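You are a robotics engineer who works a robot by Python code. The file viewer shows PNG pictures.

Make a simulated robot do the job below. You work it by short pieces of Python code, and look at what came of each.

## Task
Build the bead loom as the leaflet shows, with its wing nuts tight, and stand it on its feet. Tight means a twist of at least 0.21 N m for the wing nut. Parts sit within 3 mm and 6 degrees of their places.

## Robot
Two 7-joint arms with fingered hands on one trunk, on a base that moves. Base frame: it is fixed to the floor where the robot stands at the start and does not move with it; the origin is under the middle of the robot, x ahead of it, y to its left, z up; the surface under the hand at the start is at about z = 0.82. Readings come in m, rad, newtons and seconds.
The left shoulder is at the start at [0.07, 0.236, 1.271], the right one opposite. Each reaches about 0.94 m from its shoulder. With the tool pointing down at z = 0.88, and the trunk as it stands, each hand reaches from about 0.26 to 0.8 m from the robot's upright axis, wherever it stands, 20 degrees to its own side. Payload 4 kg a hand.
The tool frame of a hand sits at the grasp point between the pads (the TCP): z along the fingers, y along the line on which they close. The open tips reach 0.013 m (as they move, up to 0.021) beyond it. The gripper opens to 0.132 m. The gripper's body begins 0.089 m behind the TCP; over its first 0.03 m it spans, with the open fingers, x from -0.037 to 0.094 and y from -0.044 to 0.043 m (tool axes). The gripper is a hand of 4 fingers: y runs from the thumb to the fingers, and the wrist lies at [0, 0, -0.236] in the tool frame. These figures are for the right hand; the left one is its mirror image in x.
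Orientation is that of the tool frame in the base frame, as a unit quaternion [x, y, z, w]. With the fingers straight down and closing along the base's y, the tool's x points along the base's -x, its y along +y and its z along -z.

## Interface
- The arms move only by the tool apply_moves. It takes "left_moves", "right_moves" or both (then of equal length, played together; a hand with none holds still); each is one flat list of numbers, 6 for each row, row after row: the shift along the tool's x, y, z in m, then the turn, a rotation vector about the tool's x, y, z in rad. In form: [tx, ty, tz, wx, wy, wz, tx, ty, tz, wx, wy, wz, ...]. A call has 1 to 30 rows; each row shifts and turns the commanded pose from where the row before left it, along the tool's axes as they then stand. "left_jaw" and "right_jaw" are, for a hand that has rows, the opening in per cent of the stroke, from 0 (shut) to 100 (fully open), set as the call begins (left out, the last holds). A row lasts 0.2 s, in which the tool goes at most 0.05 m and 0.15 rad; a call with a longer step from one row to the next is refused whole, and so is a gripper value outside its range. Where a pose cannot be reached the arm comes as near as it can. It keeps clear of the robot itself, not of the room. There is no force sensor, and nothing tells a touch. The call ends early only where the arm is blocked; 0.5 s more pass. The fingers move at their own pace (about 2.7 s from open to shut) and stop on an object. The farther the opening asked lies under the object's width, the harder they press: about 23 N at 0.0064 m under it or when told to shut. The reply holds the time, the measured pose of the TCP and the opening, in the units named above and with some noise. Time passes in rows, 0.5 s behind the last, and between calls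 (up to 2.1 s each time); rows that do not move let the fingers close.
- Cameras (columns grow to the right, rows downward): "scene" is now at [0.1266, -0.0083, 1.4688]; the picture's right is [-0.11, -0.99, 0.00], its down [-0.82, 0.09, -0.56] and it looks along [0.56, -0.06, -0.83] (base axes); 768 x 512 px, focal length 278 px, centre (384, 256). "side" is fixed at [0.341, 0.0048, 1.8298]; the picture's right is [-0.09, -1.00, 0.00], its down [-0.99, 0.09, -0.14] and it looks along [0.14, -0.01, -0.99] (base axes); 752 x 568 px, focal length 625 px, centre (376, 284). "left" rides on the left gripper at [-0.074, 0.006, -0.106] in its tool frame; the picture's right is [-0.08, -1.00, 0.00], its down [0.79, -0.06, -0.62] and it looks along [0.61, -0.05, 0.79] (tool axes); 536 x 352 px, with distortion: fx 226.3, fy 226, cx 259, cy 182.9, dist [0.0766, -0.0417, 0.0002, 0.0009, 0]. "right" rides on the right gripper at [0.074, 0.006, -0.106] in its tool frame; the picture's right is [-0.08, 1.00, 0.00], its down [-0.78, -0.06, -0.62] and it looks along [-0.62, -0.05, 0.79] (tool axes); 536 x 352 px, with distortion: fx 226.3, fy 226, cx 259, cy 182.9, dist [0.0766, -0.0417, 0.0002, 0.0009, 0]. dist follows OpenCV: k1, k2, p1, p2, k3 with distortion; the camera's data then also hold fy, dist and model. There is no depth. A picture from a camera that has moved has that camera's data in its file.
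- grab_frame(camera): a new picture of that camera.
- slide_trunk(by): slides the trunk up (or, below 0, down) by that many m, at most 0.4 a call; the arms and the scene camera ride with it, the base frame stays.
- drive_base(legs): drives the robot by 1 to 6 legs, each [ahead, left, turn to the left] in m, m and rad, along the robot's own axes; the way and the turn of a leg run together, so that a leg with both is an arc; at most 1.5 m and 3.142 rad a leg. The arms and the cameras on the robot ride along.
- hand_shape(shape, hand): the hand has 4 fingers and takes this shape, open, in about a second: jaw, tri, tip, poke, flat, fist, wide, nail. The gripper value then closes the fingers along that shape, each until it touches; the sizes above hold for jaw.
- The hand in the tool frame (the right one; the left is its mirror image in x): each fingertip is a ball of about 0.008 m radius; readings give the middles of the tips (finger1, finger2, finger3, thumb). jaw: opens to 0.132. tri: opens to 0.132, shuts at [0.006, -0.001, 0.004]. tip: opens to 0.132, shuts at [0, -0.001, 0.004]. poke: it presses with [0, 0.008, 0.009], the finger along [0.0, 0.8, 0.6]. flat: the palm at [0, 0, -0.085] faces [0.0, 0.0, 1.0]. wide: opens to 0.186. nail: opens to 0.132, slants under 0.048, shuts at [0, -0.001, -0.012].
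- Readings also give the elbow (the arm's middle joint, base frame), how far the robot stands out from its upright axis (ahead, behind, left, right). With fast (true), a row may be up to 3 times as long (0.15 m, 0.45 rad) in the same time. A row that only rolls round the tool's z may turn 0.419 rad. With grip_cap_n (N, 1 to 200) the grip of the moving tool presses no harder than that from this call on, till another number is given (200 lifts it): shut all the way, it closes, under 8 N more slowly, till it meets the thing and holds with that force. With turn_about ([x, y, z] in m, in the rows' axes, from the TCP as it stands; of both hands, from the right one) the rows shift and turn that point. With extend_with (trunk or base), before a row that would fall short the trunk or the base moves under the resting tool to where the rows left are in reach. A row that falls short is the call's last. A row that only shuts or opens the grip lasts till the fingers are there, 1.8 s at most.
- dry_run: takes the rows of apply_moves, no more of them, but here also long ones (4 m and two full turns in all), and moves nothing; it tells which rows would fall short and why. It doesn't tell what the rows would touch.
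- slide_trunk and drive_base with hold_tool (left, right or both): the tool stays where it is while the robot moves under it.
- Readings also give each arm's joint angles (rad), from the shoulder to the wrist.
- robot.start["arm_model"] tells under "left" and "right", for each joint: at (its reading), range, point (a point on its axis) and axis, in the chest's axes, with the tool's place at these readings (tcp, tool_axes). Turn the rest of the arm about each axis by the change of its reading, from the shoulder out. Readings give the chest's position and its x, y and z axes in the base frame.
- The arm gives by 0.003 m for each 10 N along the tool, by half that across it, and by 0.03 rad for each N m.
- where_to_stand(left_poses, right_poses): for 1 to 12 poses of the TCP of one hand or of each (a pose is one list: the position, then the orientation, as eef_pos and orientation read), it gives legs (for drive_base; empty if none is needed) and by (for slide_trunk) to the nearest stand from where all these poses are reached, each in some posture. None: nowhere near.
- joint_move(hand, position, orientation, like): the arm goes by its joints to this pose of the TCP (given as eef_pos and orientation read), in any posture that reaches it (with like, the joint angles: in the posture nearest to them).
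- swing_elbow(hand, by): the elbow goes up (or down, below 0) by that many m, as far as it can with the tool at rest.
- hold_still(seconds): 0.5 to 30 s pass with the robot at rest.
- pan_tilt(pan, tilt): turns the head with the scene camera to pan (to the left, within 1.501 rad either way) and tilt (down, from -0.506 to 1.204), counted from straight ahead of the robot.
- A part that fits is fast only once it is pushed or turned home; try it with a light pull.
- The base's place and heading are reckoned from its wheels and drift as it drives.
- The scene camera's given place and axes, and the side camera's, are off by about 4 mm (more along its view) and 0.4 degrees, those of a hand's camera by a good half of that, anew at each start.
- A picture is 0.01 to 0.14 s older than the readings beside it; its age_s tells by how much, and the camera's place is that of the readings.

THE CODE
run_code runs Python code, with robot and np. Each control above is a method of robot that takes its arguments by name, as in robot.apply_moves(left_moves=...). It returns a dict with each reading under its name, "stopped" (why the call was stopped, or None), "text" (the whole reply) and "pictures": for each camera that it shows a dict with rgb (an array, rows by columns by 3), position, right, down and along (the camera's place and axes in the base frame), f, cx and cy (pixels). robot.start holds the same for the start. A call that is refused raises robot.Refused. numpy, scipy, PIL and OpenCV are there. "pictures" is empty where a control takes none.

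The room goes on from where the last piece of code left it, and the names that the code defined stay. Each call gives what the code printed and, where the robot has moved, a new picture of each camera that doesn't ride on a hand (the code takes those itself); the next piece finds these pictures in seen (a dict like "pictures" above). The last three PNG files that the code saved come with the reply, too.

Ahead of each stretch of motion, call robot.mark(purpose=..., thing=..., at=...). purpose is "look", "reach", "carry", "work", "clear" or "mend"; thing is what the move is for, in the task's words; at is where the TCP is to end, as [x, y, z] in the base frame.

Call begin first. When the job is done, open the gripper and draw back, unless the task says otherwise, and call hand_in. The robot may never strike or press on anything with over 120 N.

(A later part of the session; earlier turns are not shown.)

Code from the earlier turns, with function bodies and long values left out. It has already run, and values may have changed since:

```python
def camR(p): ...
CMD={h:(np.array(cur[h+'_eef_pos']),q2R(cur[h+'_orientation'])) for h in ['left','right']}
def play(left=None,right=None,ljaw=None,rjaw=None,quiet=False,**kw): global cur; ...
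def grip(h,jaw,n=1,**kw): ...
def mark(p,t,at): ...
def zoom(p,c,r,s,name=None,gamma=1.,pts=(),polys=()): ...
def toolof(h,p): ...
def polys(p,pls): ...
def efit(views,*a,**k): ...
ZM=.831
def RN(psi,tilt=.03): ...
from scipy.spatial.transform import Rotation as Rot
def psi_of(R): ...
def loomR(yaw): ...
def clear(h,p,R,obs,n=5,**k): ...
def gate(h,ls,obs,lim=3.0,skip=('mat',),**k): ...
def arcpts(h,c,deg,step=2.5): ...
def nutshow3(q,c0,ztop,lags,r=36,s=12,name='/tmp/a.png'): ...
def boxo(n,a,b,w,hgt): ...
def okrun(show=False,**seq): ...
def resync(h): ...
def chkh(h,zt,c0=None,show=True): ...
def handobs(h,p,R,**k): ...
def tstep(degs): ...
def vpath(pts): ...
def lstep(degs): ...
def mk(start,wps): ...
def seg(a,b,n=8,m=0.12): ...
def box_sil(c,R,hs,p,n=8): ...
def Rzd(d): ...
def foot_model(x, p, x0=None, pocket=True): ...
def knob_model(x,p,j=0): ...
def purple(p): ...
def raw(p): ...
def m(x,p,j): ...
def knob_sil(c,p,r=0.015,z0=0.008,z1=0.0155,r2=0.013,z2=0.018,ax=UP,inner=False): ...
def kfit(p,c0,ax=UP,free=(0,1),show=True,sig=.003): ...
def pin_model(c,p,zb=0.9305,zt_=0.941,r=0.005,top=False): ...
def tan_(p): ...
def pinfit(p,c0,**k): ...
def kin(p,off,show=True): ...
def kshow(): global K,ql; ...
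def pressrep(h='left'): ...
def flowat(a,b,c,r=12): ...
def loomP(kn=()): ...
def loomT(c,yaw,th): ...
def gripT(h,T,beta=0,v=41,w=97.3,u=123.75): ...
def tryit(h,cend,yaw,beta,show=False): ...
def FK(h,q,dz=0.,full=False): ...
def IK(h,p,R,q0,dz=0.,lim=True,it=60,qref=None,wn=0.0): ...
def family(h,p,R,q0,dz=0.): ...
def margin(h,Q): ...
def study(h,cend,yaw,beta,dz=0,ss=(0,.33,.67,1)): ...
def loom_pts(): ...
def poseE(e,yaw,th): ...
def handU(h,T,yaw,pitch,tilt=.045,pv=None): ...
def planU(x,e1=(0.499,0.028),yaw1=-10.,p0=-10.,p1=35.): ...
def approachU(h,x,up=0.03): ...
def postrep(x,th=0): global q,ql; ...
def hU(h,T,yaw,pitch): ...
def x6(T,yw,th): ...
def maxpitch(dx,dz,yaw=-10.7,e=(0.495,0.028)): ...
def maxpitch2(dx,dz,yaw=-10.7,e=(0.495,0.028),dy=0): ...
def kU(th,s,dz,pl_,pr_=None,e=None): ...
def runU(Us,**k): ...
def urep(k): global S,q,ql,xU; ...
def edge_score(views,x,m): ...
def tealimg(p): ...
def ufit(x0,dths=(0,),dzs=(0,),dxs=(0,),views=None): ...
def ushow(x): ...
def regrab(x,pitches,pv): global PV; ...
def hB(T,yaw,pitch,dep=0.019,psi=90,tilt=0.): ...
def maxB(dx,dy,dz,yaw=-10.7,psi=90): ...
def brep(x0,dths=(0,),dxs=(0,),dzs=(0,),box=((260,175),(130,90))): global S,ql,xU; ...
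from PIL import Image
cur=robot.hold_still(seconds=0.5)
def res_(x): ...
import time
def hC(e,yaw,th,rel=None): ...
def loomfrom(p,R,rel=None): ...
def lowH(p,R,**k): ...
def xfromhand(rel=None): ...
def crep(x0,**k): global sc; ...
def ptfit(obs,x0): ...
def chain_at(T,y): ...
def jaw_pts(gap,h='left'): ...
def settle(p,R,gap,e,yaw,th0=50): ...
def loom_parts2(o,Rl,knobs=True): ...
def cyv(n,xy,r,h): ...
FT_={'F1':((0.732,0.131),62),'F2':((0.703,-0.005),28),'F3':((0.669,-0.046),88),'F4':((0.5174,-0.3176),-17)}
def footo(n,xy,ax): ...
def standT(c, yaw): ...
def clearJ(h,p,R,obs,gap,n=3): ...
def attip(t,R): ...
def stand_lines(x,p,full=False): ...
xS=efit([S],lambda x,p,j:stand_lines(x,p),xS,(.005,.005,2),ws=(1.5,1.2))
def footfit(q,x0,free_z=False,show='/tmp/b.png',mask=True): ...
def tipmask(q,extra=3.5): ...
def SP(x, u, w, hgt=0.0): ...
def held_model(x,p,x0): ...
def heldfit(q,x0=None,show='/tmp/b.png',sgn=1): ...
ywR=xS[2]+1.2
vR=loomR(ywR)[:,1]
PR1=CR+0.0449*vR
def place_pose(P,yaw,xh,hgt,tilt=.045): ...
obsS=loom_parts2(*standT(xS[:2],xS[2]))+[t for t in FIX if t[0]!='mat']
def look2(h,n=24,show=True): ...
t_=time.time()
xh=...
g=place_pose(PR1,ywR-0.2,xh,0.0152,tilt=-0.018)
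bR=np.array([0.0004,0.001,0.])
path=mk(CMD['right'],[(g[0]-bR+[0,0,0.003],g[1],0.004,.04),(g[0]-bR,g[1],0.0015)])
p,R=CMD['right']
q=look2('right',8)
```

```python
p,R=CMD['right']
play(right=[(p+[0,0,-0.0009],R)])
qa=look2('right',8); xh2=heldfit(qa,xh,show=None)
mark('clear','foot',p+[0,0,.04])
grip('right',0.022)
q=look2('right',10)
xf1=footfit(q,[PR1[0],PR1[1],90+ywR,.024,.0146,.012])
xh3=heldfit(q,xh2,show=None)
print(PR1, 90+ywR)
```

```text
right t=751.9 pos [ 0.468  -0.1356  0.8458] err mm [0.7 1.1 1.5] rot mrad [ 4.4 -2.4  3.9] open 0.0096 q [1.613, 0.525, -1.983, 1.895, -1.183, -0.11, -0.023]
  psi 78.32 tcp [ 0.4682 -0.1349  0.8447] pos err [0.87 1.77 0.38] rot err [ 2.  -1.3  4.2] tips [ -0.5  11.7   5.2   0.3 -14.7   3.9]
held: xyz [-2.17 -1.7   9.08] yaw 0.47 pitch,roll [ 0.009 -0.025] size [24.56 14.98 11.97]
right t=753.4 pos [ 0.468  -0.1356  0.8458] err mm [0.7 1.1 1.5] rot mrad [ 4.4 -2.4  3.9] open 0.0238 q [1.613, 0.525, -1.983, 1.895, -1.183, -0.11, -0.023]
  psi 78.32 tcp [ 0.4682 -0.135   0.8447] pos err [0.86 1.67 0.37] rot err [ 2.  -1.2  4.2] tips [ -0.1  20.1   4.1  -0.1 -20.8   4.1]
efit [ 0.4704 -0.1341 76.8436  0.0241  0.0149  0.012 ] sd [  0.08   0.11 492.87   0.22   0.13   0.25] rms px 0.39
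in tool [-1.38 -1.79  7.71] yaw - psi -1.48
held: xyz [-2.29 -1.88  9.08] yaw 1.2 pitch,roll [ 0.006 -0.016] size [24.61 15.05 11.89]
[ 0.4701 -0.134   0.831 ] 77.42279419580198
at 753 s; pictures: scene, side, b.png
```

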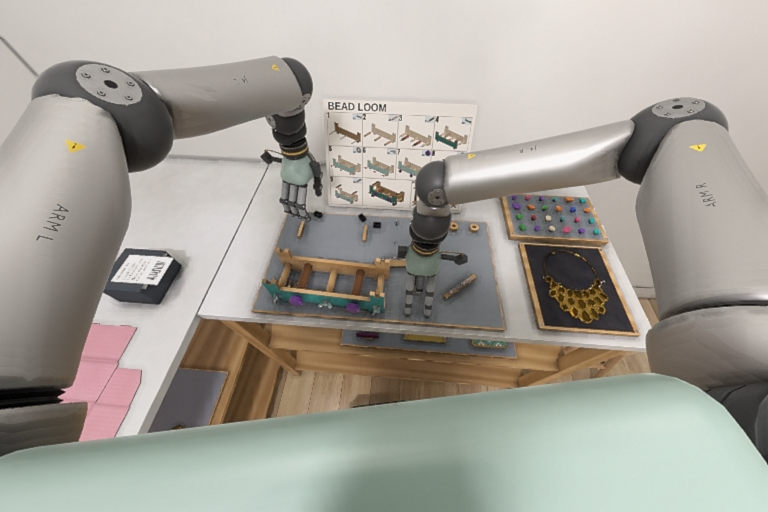

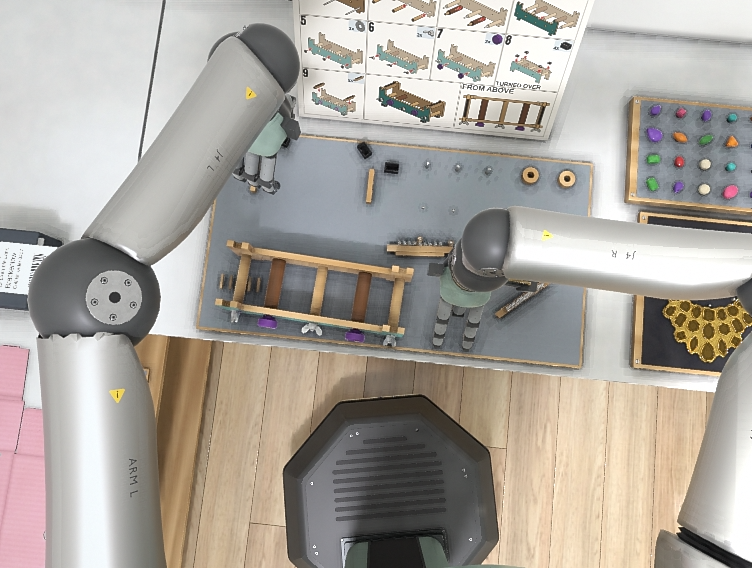

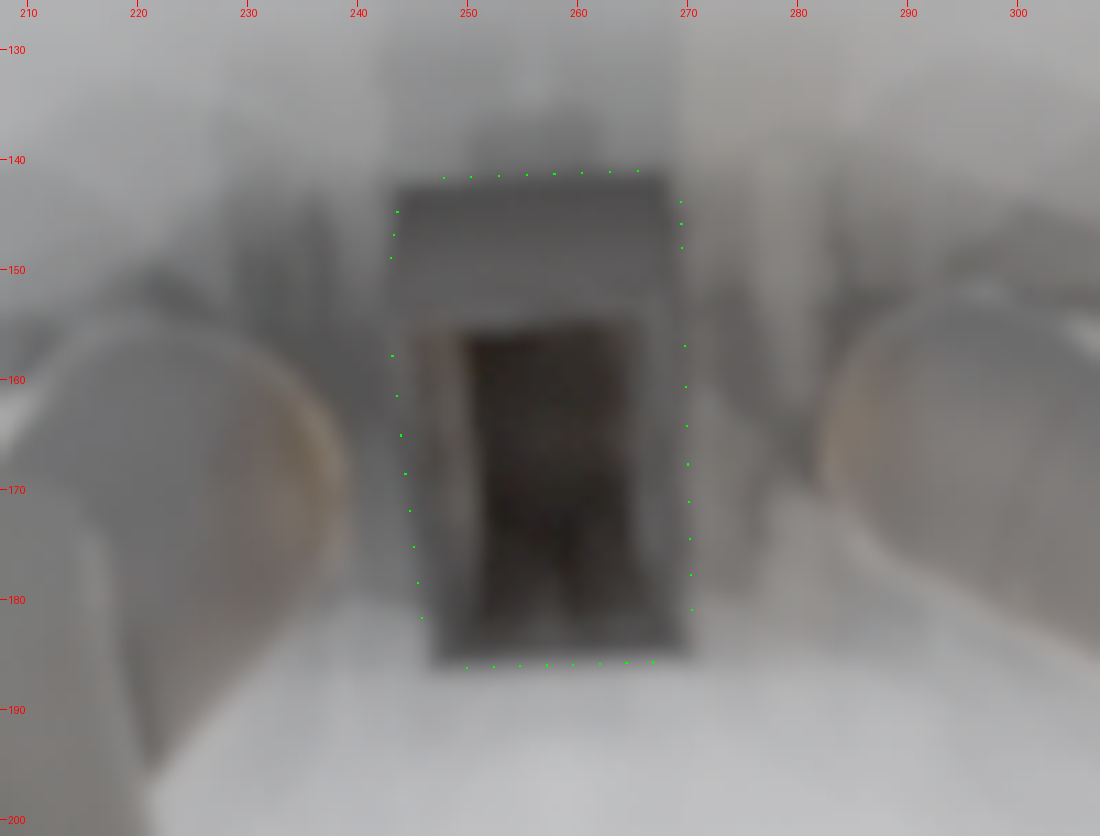

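```python
QR1=look2('right',16)
def cyl_sil(a,b,r,p,n=14):
    d=(b-a)/np.linalg.norm(b-a); e=p['position']-a; e=e-(e@d)*d; D=np.linalg.norm(e); e/=D; t=np.cross(d,e); c=r/D; s=np.sqrt(1-c*c)
    return [seg(a+r*(c*e+k*s*t),b+r*(c*e+k*s*t),n) for k in (1,-1)]
def end_lines(T,p,s=1,plates=(0,1),tabs=False,th=9.7,W_=99.5,roller=True,hmax=80):
    o,R=T; W=lambda u,v,w:o+R@np.array([s*u,v,w])*1e-3; out=[]
    for k in plates:
        w0,w1=((0,th),(W_-th,W_))[k]
        for w in (w0,w1): out.append(seg(W(139.5,-17,w),W(139.5,hmax-32,w),16))
        out.append(seg(W(139.5,-18,w0),W(139.5,-18,w1),4,.25))
    out+=cyl_sil(W(122,0,14),W(122,0,85),.008,p,20)
    if roller: out+=cyl_sil(W(68,8,14),W(68,8,85),.0107,p,20)
    return out
def notdark(q,thr=95,er=3):
    from scipy.ndimage import binary_dilation
    g=q['rgb'].astype(float); mx=g.max(2); mn=g.min(2); dark=binary_dilation((mx<thr)&(mx-mn<16),iterations=er)
    return lambda e:1.-dark[np.clip(np.round(np.nan_to_num(e[:,1])).astype(int),0,dark.shape[0]-1),np.clip(np.round(np.nan_to_num(e[:,0])).astype(int),0,dark.shape[1]-1)]
def tanimg(q):
    p=dict(q); g=q['rgb'].astype(float); p['img']=((g[...,0]-g[...,2])*4)[...,None]; p['mask']=notdark(q); return p
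zoom(QR1,(300,290),(75,62),7,'/tmp/a.png',gamma=0.8,polys=polys(QR1,end_lines(standT(xS[:2],xS[2]),QR1,plates=(0,))))
```

```text
psi 78.32 tcp [ 0.4682 -0.135   0.8447] pos err [0.86 1.67 0.37] rot err [ 2.  -1.2  4.2] tips [ -0.1  20.1   4.1  -0.1 -20.8   4.1]
at 753 s; pictures: a.png
```

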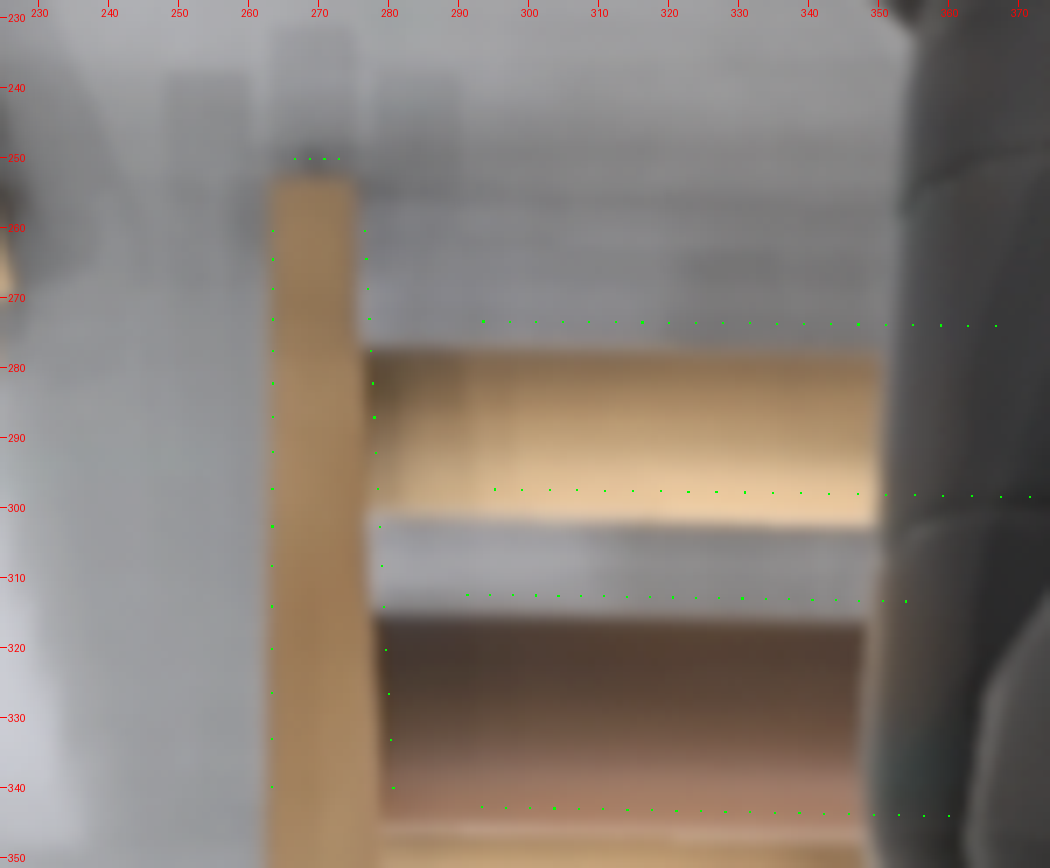

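```python
def Tend(x,s=1):
    """x: xy of the end spacer's middle, yaw, dz, pitch (lift of this end, rad), roll"""
    R=loomR(x[2])@Rot.from_euler('x',90,degrees=True).as_matrix()
    if len(x)>5: R=R@Rot.from_euler('z',s*x[4]).as_matrix()@Rot.from_euler('x',x[5]).as_matrix()
    return np.array([x[0],x[1],ZM+0.032+x[3]])-R@[s*0.122,0,0.04975],R
def endfit(q,x0,plates,s=1,sig=(.005,.005,1,.002,1.),ws=(6,4,2.5,2),img=tanimg,show='/tmp/a.png',box=((300,290),(75,62),7)):
    m=lambda x,p,j:end_lines(Tend(x[:4],s),p,s,plates,th=x[4])
    x=efit([img(q)],m,np.array(x0,float),sig,ws=ws)
    if show: zoom(q,box[0],box[1],box[2],show,gamma=0.8,polys=polys(q,m(x,q,0)))
    return x
def inloom(T,P): return (T[1].T@(np.array(P)-T[0])*1e3).round(2)
e0=SP(xS,122,49.75)
def rawm(q): p=raw(q); p['mask']=notdark(q); return p
for im_ in (tanimg,rawm):
    xe1=endfit(QR1,[e0[0],e0[1]+0.003,xS[2],0,9.5],(0,),img=im_)
    xf1=footfit(QR1,xf1,show=None)
    print('end',e0,'foot in loom frame',inloom(Tend(xe1[:4]),np.r_[xf1[:2],ZM+.006]),'yaw rel',xf1[2]-90-xe1[2])
```

```text
efit [  0.4427  -0.0334 -13.8843   0.0034   8.9949] sd [  0.2    0.43 455.32   0.2   94.18] rms px 0.40
efit [ 0.4704 -0.134  77.0933  0.0242  0.0149  0.0119] sd [  0.07   0.11 477.76   0.21   0.12   0.25] rms px 0.39
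in tool [-1.41 -1.81  7.71] yaw - psi -1.23
end [ 0.4426 -0.0325  0.831 ] foot in loom frame [213.06 -29.37  -1.27] yaw rel 0.9775551367279487
efit [  0.4453  -0.0253 -15.0013  -0.0007   9.4137] sd [  0.2    0.48 410.37   0.22 101.67] rms px 0.37
efit [ 0.4704 -0.134  77.1424  0.0243  0.0149  0.0119] sd [  0.07   0.11 472.59   0.21   0.12   0.25] rms px 0.39
in tool [-1.44 -1.81  7.71] yaw - psi -1.18
end [ 0.4426 -0.0325  0.831 ] foot in loom frame [220.48 -25.29  -2.59] yaw rel 2.1437364067406683
at 753 s; pictures: a.png
```

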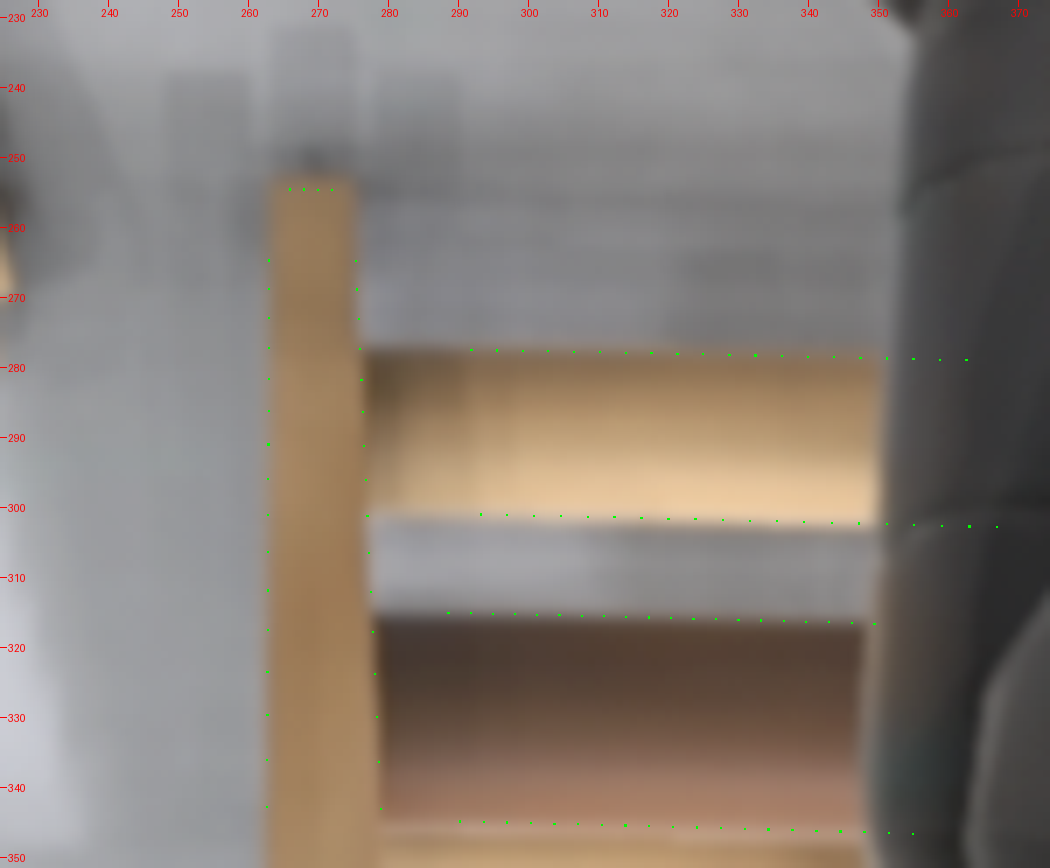

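```python
p,R=CMD['right']
hov=(np.array([0.668,-0.045,0.872]),RN(88,.02))
path=mk(CMD['right'],[(p+[0,0,0.016],R,0.008),(p+[0.01,0.004,0.05],RN(79,0.),0.025),(np.array([0.57,-0.095,0.905]),RN(84,.01),0.045),(np.array([0.655,-0.05,0.89]),hov[1],0.045),(*hov,0.02)])
footR1=footo('footR1',xf1[:2],xf1[2])
gate('right',path[3:],obsS+[footR1,handobs('left',*CMD['left'],shape_='jaw',gap=0.075)]+[footo(k,*FT_[k]) for k in ('F2','F3')],gap=0.022,spare=0.103)
assert okrun(right=path)
mark('reach','foot',[0.669,-0.046,0.846])
play(right=path)
q=look2('right',8)
xf=footfit(q,[0.667,-0.044,88,.024,.0146,.012])
Image.fromarray(q['rgb']).resize((1072,704)).save('/tmp/c.png')
```

```text
rows 10 worst (np.float64(-12.6), 'wood post', [-23.0, 103.0, -12.0])
Traceback (most recent call last):
  File "code374", line 5, in <module>
    gate('right',path[3:],obsS+[footR1,handobs('left',*CMD['left'],shape_='jaw',gap=0.075)]+[footo(k,*FT_[k]) for k in ('F2','F3')],gap=0.022,spare=0.103)
    ~~~~^^^^^^^^^^^^^^^^^^^^^^^^^^^^^^^^^^^^^^^^^^^^^^^^^^^^^^^^^^^^^^^^^^^^^^^^^^^^^^^^^^^^^^^^^^^^^^^^^^^^^^^^^^^^^^^^^^^^^^^^^^^^^^^^^^^^^^^^^^^^^^^^^^
  File "code144", line 12, in gate
    assert worst[0]>=lim, 'path not clear'
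           ^^^^^^^^^^^^^
AssertionError: path not clear
at 753 s; pictures: none, as the robot has not moved
```

```python
path=mk(CMD['right'],[(p+[0,0,0.016],R,0.008),(p+[0.012,-0.002,0.045],RN(79,0.),0.025),(np.array([0.60,-0.125,0.895]),RN(84,.01),0.045),(np.array([0.66,-0.062,0.887]),hov[1],0.04),(*hov,0.02)])
gate('right',path[3:],obsS+[footR1,handobs('left',*CMD['left'],shape_='jaw',gap=0.075)]+[footo(k,*FT_[k]) for k in ('F2','F3')],gap=0.022,spare=0.103)
assert okrun(right=path)
mark('reach','foot',[0.669,-0.046,0.846])
play(right=path)
q=look2('right',8)
xf=footfit(q,[0.667,-0.044,88,.024,.0146,.012])
Image.fromarray(q['rgb']).resize((1072,704)).save('/tmp/c.png')
```

```text
rows 10 worst (np.float64(10.0), 'footR1', [-0.0, 18.0, 5.0])
right t=757.2 pos [ 0.6685 -0.0439  0.8724] err mm [0.5 1.1 0.4] rot mrad [-0.3 -0.2  1. ] open 0.0213 q [1.569, -0.134, -2.152, 0.606, -1.223, 0.478, -0.717]
  psi 88.02 tcp [ 0.6682 -0.0441  0.8722] pos err [0.19 0.9  0.24] rot err [-1.1  0.6  0.3] tips [  0.3  19.3   4.7  -0.1 -20.8   4.1]
efit [ 0.6698 -0.0455 81.956   0.024   0.0141  0.0119] sd [  0.13   0.12 908.03   0.2    0.2    0.27] rms px 0.82
in tool [ 1.29 -2.37 35.2 ] yaw - psi -6.06
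at 757 s; pictures: scene, side, b.png, c.png
```

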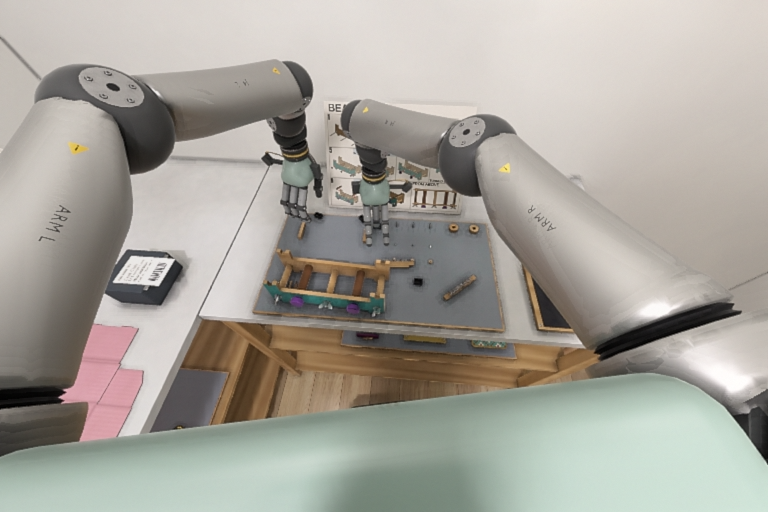

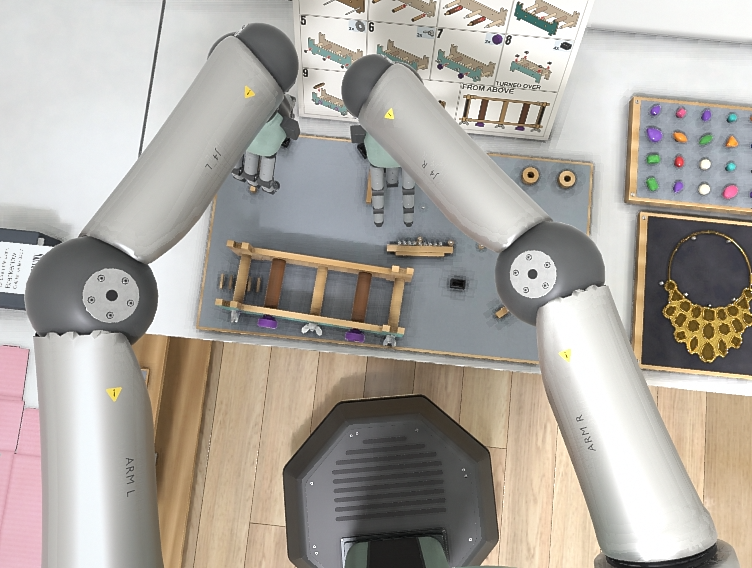

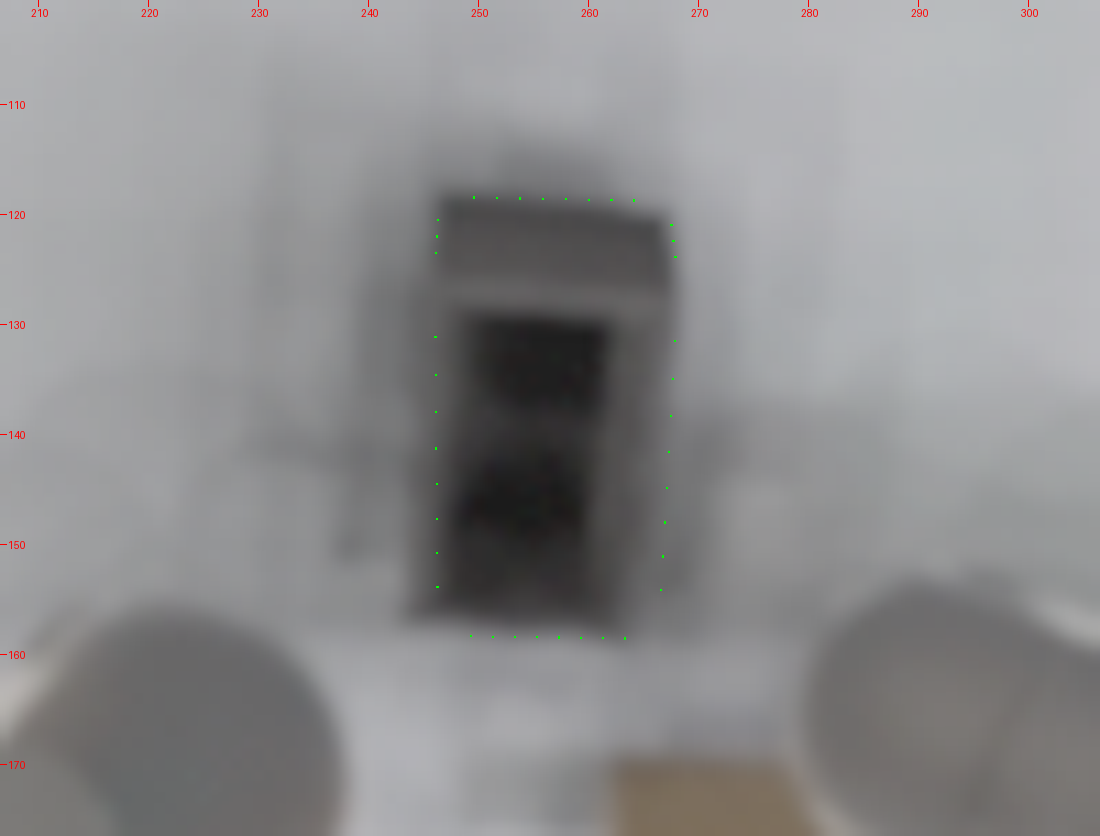

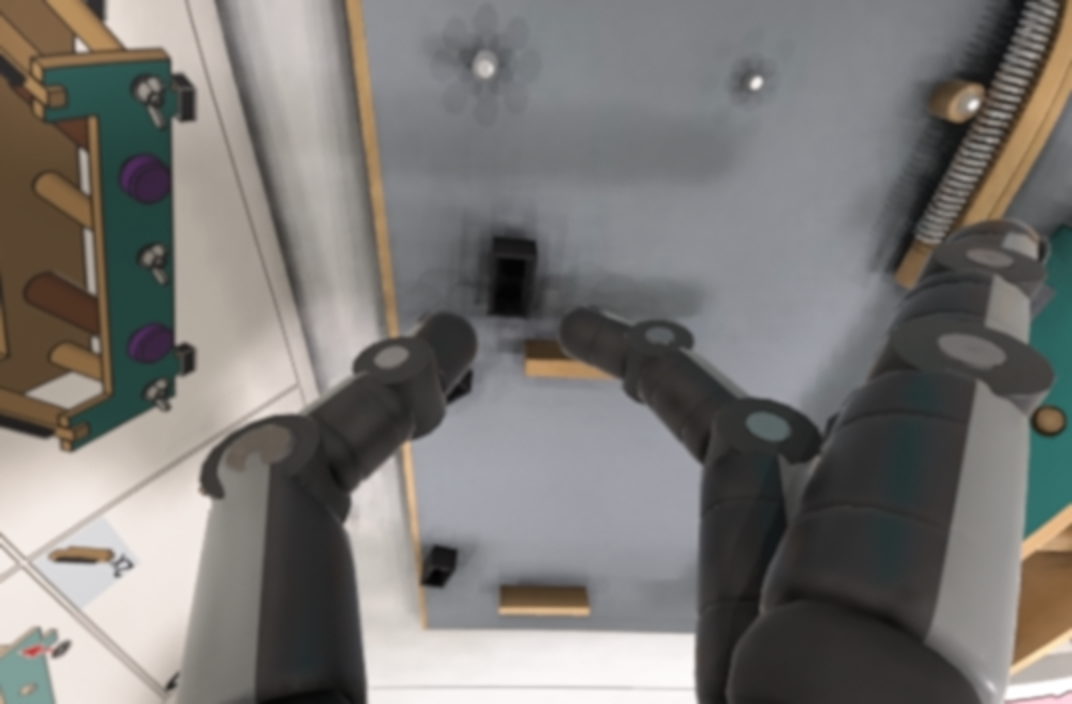

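```python
xf=footfit(q,[0.6704,-0.0455,79,.024,.0146,.012])
Rg=RN(xf[2],.02); bR=np.array([0.0003,0.0009,0.0002])
pg=np.r_[xf[:2],ZM+0.0152]-Rg@np.array([-0.0012,-0.0012,0.008])*[1,1,0]-bR
path=mk(CMD['right'],[(pg+[0,0,0.010],Rg,0.008,.08),(pg,Rg,0.005)])
gate('right',path,obsS+[footo('F2',*FT_['F2'])],gap=0.022,spare=0.09)
assert okrun(right=path)
```

```text
efit [ 0.6708 -0.0458 76.8226  0.0238  0.0145  0.012 ] sd [  0.07   0.11 508.3    0.2    0.13   0.27] rms px 0.46
in tool [ 1.53 -3.38 35.18] yaw - psi -11.19
rows 6 worst (np.float64(19.6), 'railR', [-23.0, 86.0, -12.0])
at 757 s; pictures: scene, side, b.png
```

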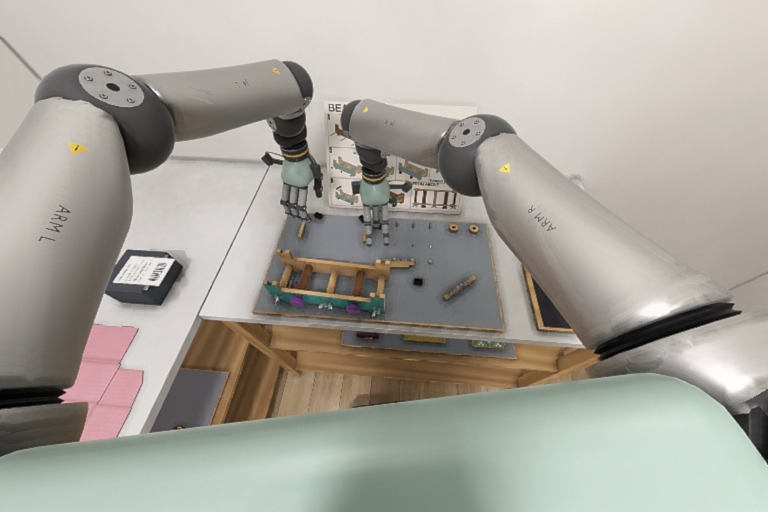

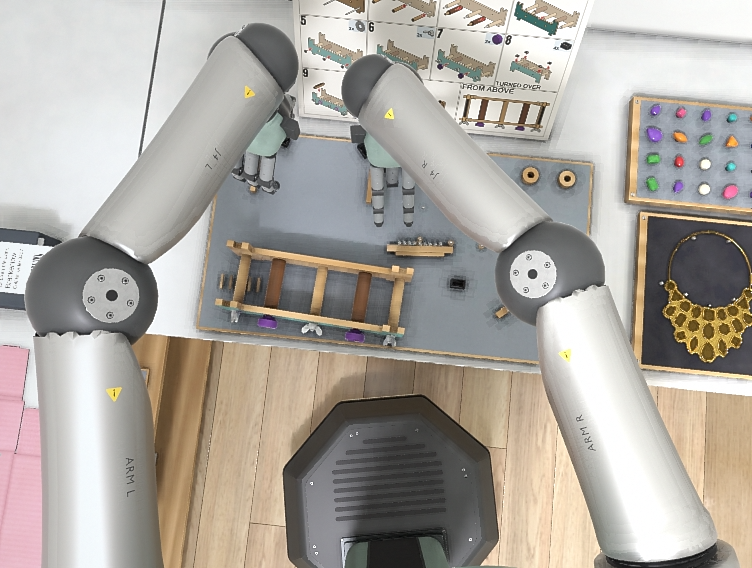

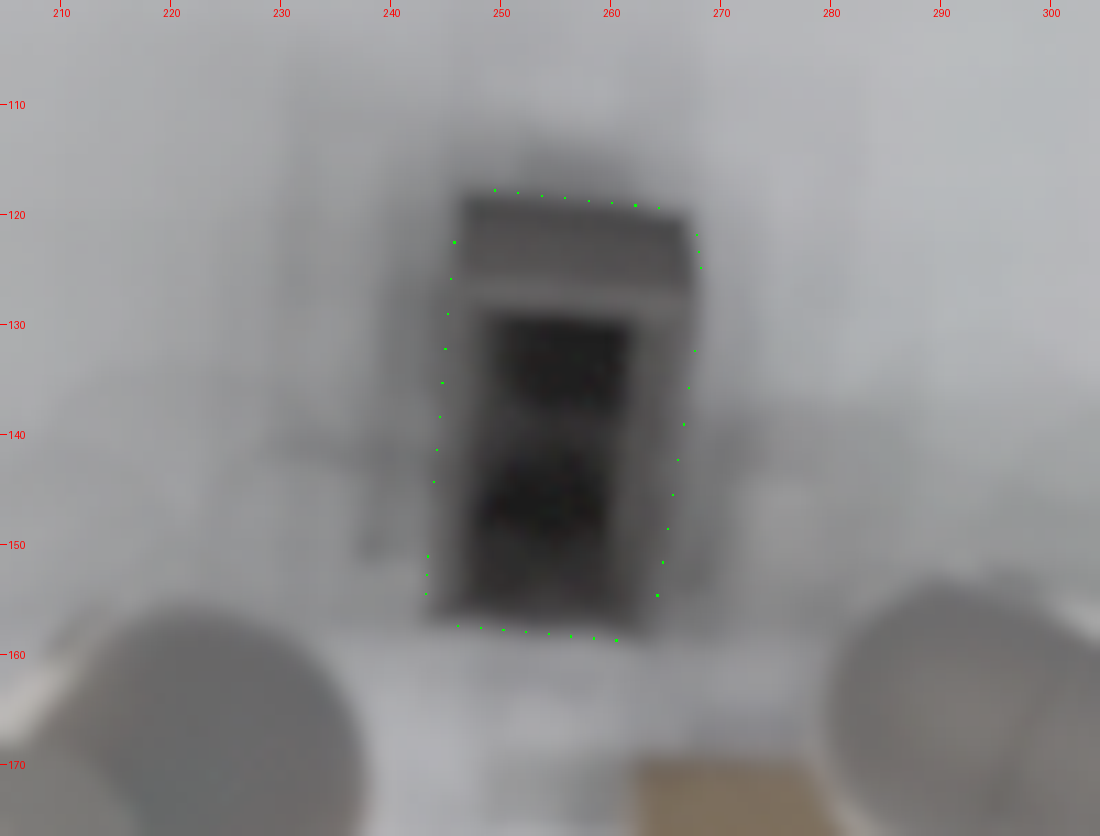

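```python
play(right=path)
q=look2('right',8)
xf=footfit(q,xf)
print('tip heights',((q['tool'][0]+q['tips']@q['tool'][1].T)[:,2]-ZM).round(4))
```

```text
right t=758.8 pos [ 0.6691 -0.0461  0.8453] err mm [-0.1  1.5 -0.7] rot mrad [-3.8 -1.1  4.6] open 0.0213 q [1.515, -0.162, -2.173, 0.522, -1.206, 0.487, -0.557]
  psi 77.08 tcp [ 0.6698 -0.0456  0.8466] pos err [0.57 2.01 0.61] rot err [-1.4  0.9  4.4] tips [  0.3  19.3   4.7  -0.1 -20.8   4.1]
efit [ 0.6719 -0.0454 77.7477  0.0235  0.0145  0.0118] sd [  0.08   0.15 470.79   0.28   0.15   0.31] rms px 0.69
in tool [-0.61 -2.2   9.57] yaw - psi 0.67
tip heights [0.0284 0.0113 0.0257 0.0111]
at 759 s; pictures: scene, side, b.png
```

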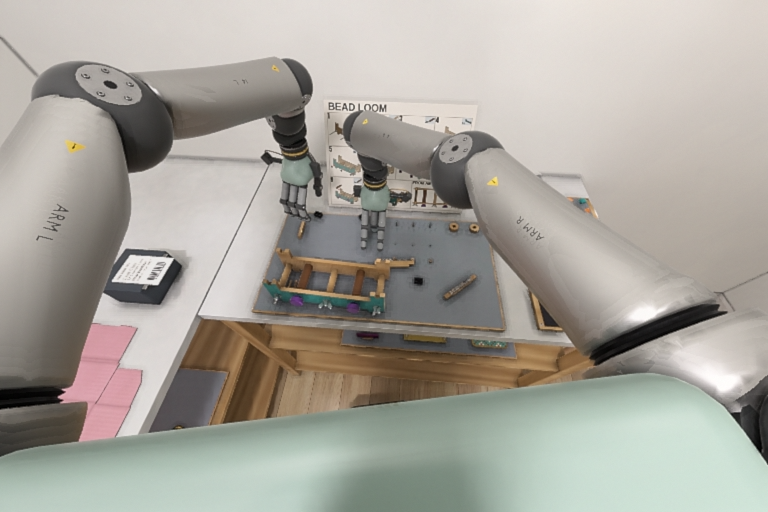

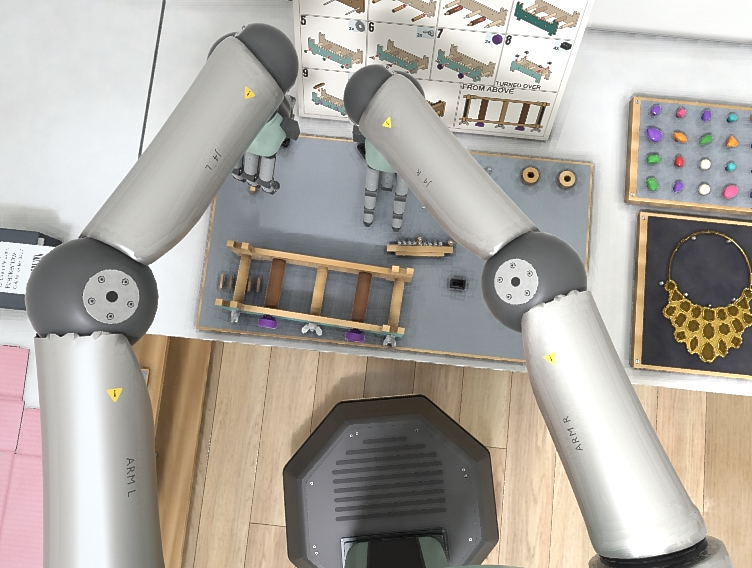

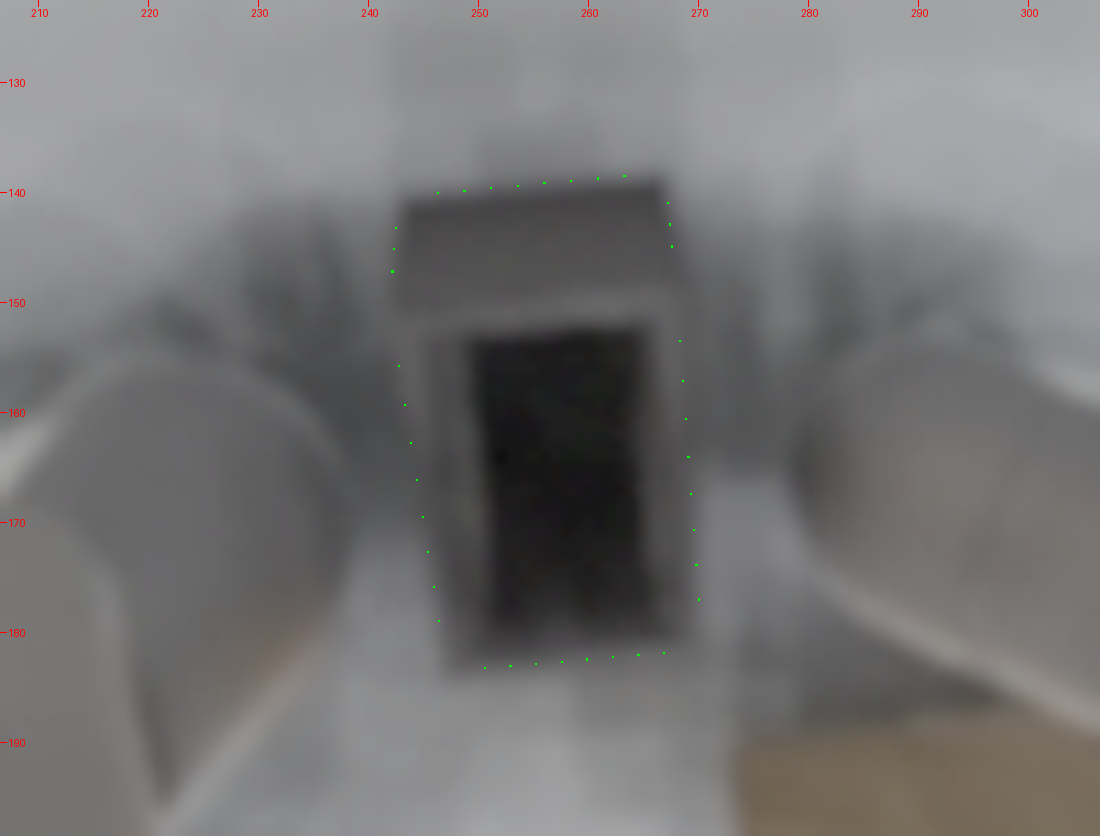

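```python
p,R=CMD['right']; pn=p+[0,0,-0.0007]+R@np.array([0.0003,-0.0006,0])*[1,1,0]
play(right=[(pn,R)]*2,rjaw=0.0,grip_cap_n=4)
print(cur['right_fingertips'])
q=look2('right',8); xh=heldfit(q,[-.001,-.0017,.009,-0.5,0,.02,.0243,.0147,.012])
```

```text
right t=760.3 pos [ 0.6701 -0.0471  0.844 ] err mm [ 0.4  0.9 -1.3] rot mrad [-3.8 -1.1  4.6] open 0.01 q [1.511, -0.168, -2.182, 0.51, -1.203, 0.494, -0.559]
[[0.0228, 0.0929, -0.0042], [0.0002, 0.0143, 0.0045], [-0.0231, 0.0936, -0.0046], [-0.0007, -0.0134, 0.0025]]
  psi 76.99 tcp [ 0.6701 -0.0451  0.8454] pos err [0.35 2.87 0.14] rot err [-2.6 -0.   3. ] tips [  0.2  14.3   4.5  -0.7 -13.4   2.5]
held: xyz [-2.33 -3.42  8.97] yaw -2.74 pitch,roll [0.002 0.053] size [24.32 14.9  11.99]
at 760 s; pictures: scene, side, b.png
```

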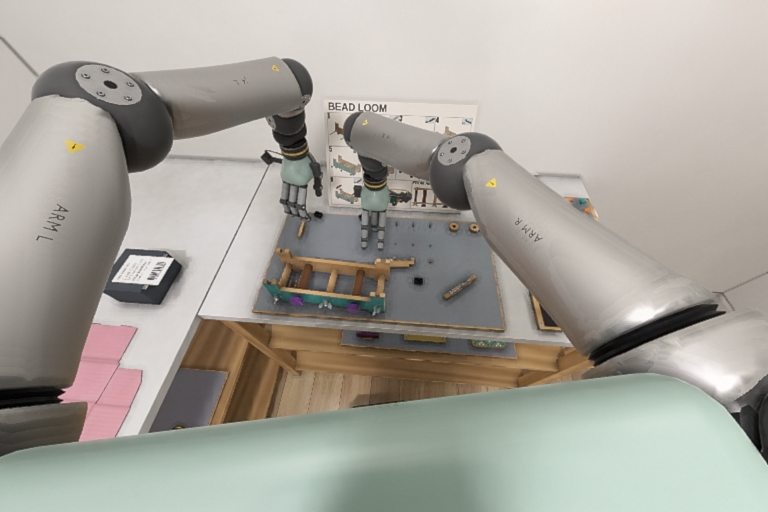

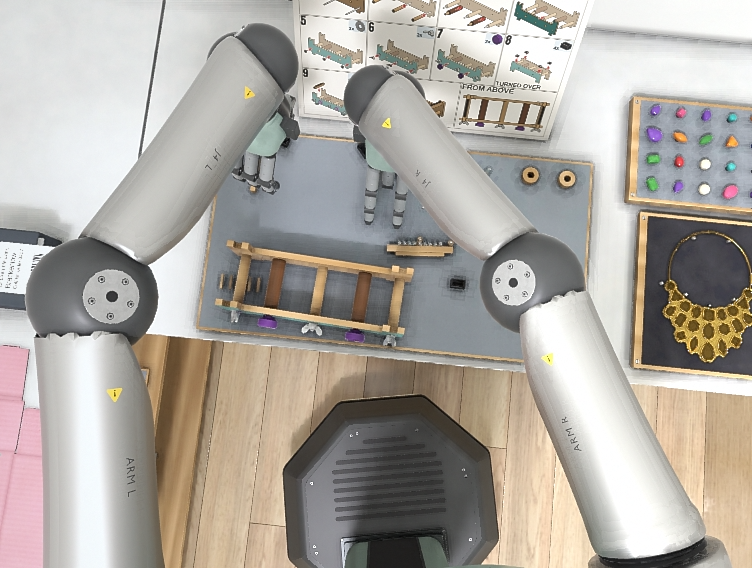

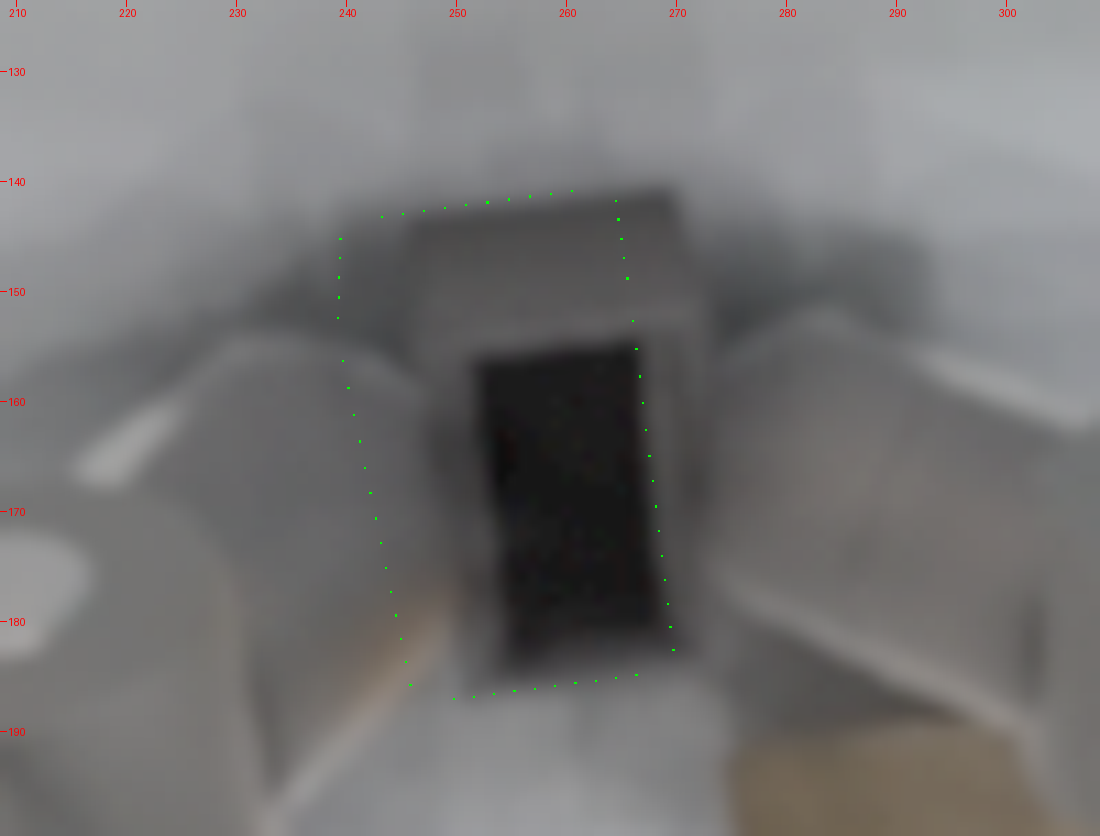

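```python
p,R=CMD['right']
xh=np.array([-.0018,-.0004,.009,-1.5,0,.03,.0243,.0147,.012])
F1c=np.r_[xf1[:2],ZM]; PR2=F1c-0.0899*vR
g=place_pose(PR2,ywR,xh,0.021,tilt=0.02); bR=np.array([0.0006,0.0011,0.])
path=mk(CMD['right'],[(p+[0,0,0.016],R,0.007),(p+[-0.006,-0.02,0.04],R,0.02),(np.array([0.62,-0.115,0.893]),R,0.04),(np.array([0.55,-0.142,0.89]),R,0.04),(np.array([0.42,-0.125,0.883]),g[1],0.04),(g[0]+[0.004,0,0.014],g[1],0.025),(g[0]-bR,g[1],0.008)])
for p_,R_ in path: print(p_.round(3),clear('right',p_,R_,obsS+[footR1,footo('F2',*FT_['F2'])],1,gap=0.015,spare=0.09))
assert okrun(right=path)
```

```text
[ 0.67  -0.048  0.851] [(np.float64(20.8), 'railR', [-0.0, 17.0, 2.0])]
[ 0.67  -0.048  0.856] [(np.float64(21.7), 'railR', [-0.0, 14.0, 5.0])]
[ 0.669 -0.05   0.863] [(np.float64(25.8), 'railR', [-0.0, 14.0, 5.0])]
[ 0.667 -0.058  0.873] [(np.float64(37.9), 'pin', [-0.0, -18.0, 3.0])]
[ 0.66  -0.071  0.884] [(np.float64(31.9), 'pin', [-0.0, -18.0, 3.0])]
[ 0.642 -0.092  0.889] [(np.float64(27.2), 'pin', [-0.0, -18.0, 3.0])]
[ 0.617 -0.113  0.892] [(np.float64(40.8), 'pin', [-0.0, -18.0, 3.0])]
[ 0.585 -0.128  0.892] [(np.float64(20.7), 'wood post', [-23.0, 90.0, -4.0])]
[ 0.55  -0.138  0.89 ] [(np.float64(27.1), 'wood post', [-23.0, 78.0, -29.0])]
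[ 0.518 -0.138  0.888] [(np.float64(33.0), 'peg', [-0.0, -18.0, 3.0])]
[ 0.485 -0.134  0.887] [(np.float64(30.7), 'footR1', [-0.0, 14.0, 5.0])]
[ 0.453 -0.129  0.885] [(np.float64(29.3), 'footR1', [-0.0, -18.0, 3.0])]
[ 0.423 -0.125  0.882] [(np.float64(33.2), 'footR1', [-0.0, -18.0, 3.0])]
[ 0.403 -0.121  0.874] [(np.float64(43.1), 'footR1', [-0.0, -18.0, 3.0])]
[ 0.389 -0.117  0.866] [(np.float64(49.4), 'teal post', [-23.0, 42.0, -73.0])]
[ 0.384 -0.117  0.859] [(np.float64(49.4), 'teal post', [-23.0, 36.0, -80.0])]
[ 0.382 -0.117  0.853] [(np.float64(47.4), 'teal post', [-33.0, 13.0, -93.0])]
[ 0.381 -0.117  0.852] [(np.float64(46.9), 'footR1', [-0.0, -38.0, -30.0])]
at 760 s; pictures: scene, side
```

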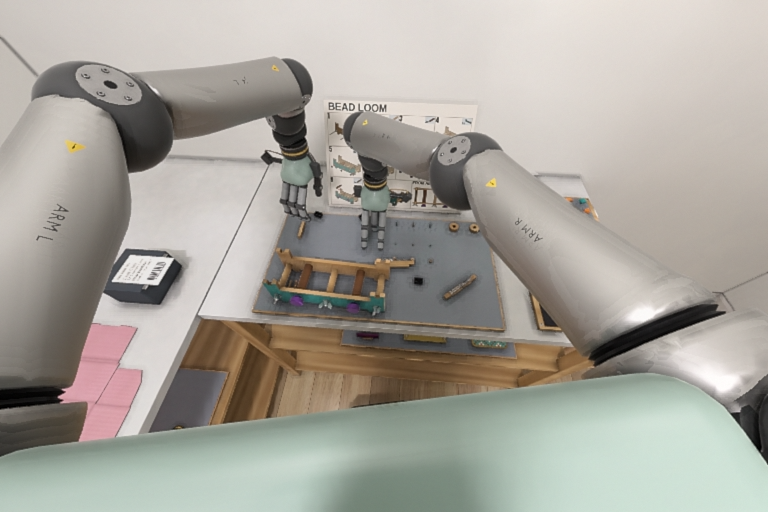

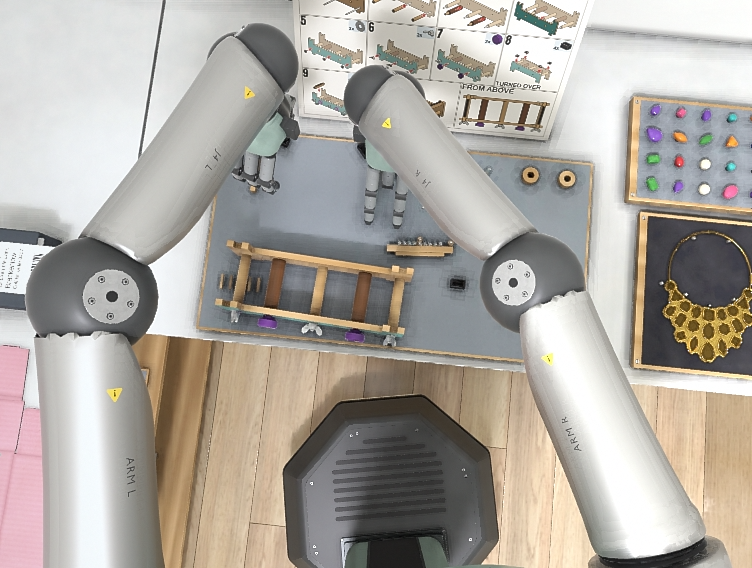

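```python
mark('carry','foot',PR2+[0,0,.014])
play(right=path)
q=look2('right',12); xh=heldfit(q,xh)
zoom(q,(268,176),(268,176),3,'/tmp/a.png',gamma=0.8,polys=polys(q,foot_model(xf1,q)))
```

```text
right t=764.9 pos [ 0.3811 -0.116   0.8507] err mm [-0.3  1.2 -1.3] rot mrad [-0.5  4.3  0.3] open 0.0101 q [1.593, 0.52, -1.958, 2.142, -1.234, -0.166, 0.26]
  psi 76.01 tcp [ 0.3827 -0.1158  0.8536] pos err [1.28 1.47 1.62] rot err [-0.4  3.6  1.5] tips [  0.2  14.3   4.5  -0.7 -13.4   2.5]
held: xyz [-1.94 -0.32  8.95] yaw -0.61 pitch,roll [-0.004  0.048] size [24.49 14.77 12.05]
at 765 s; pictures: scene, side, b.png, a.png
```

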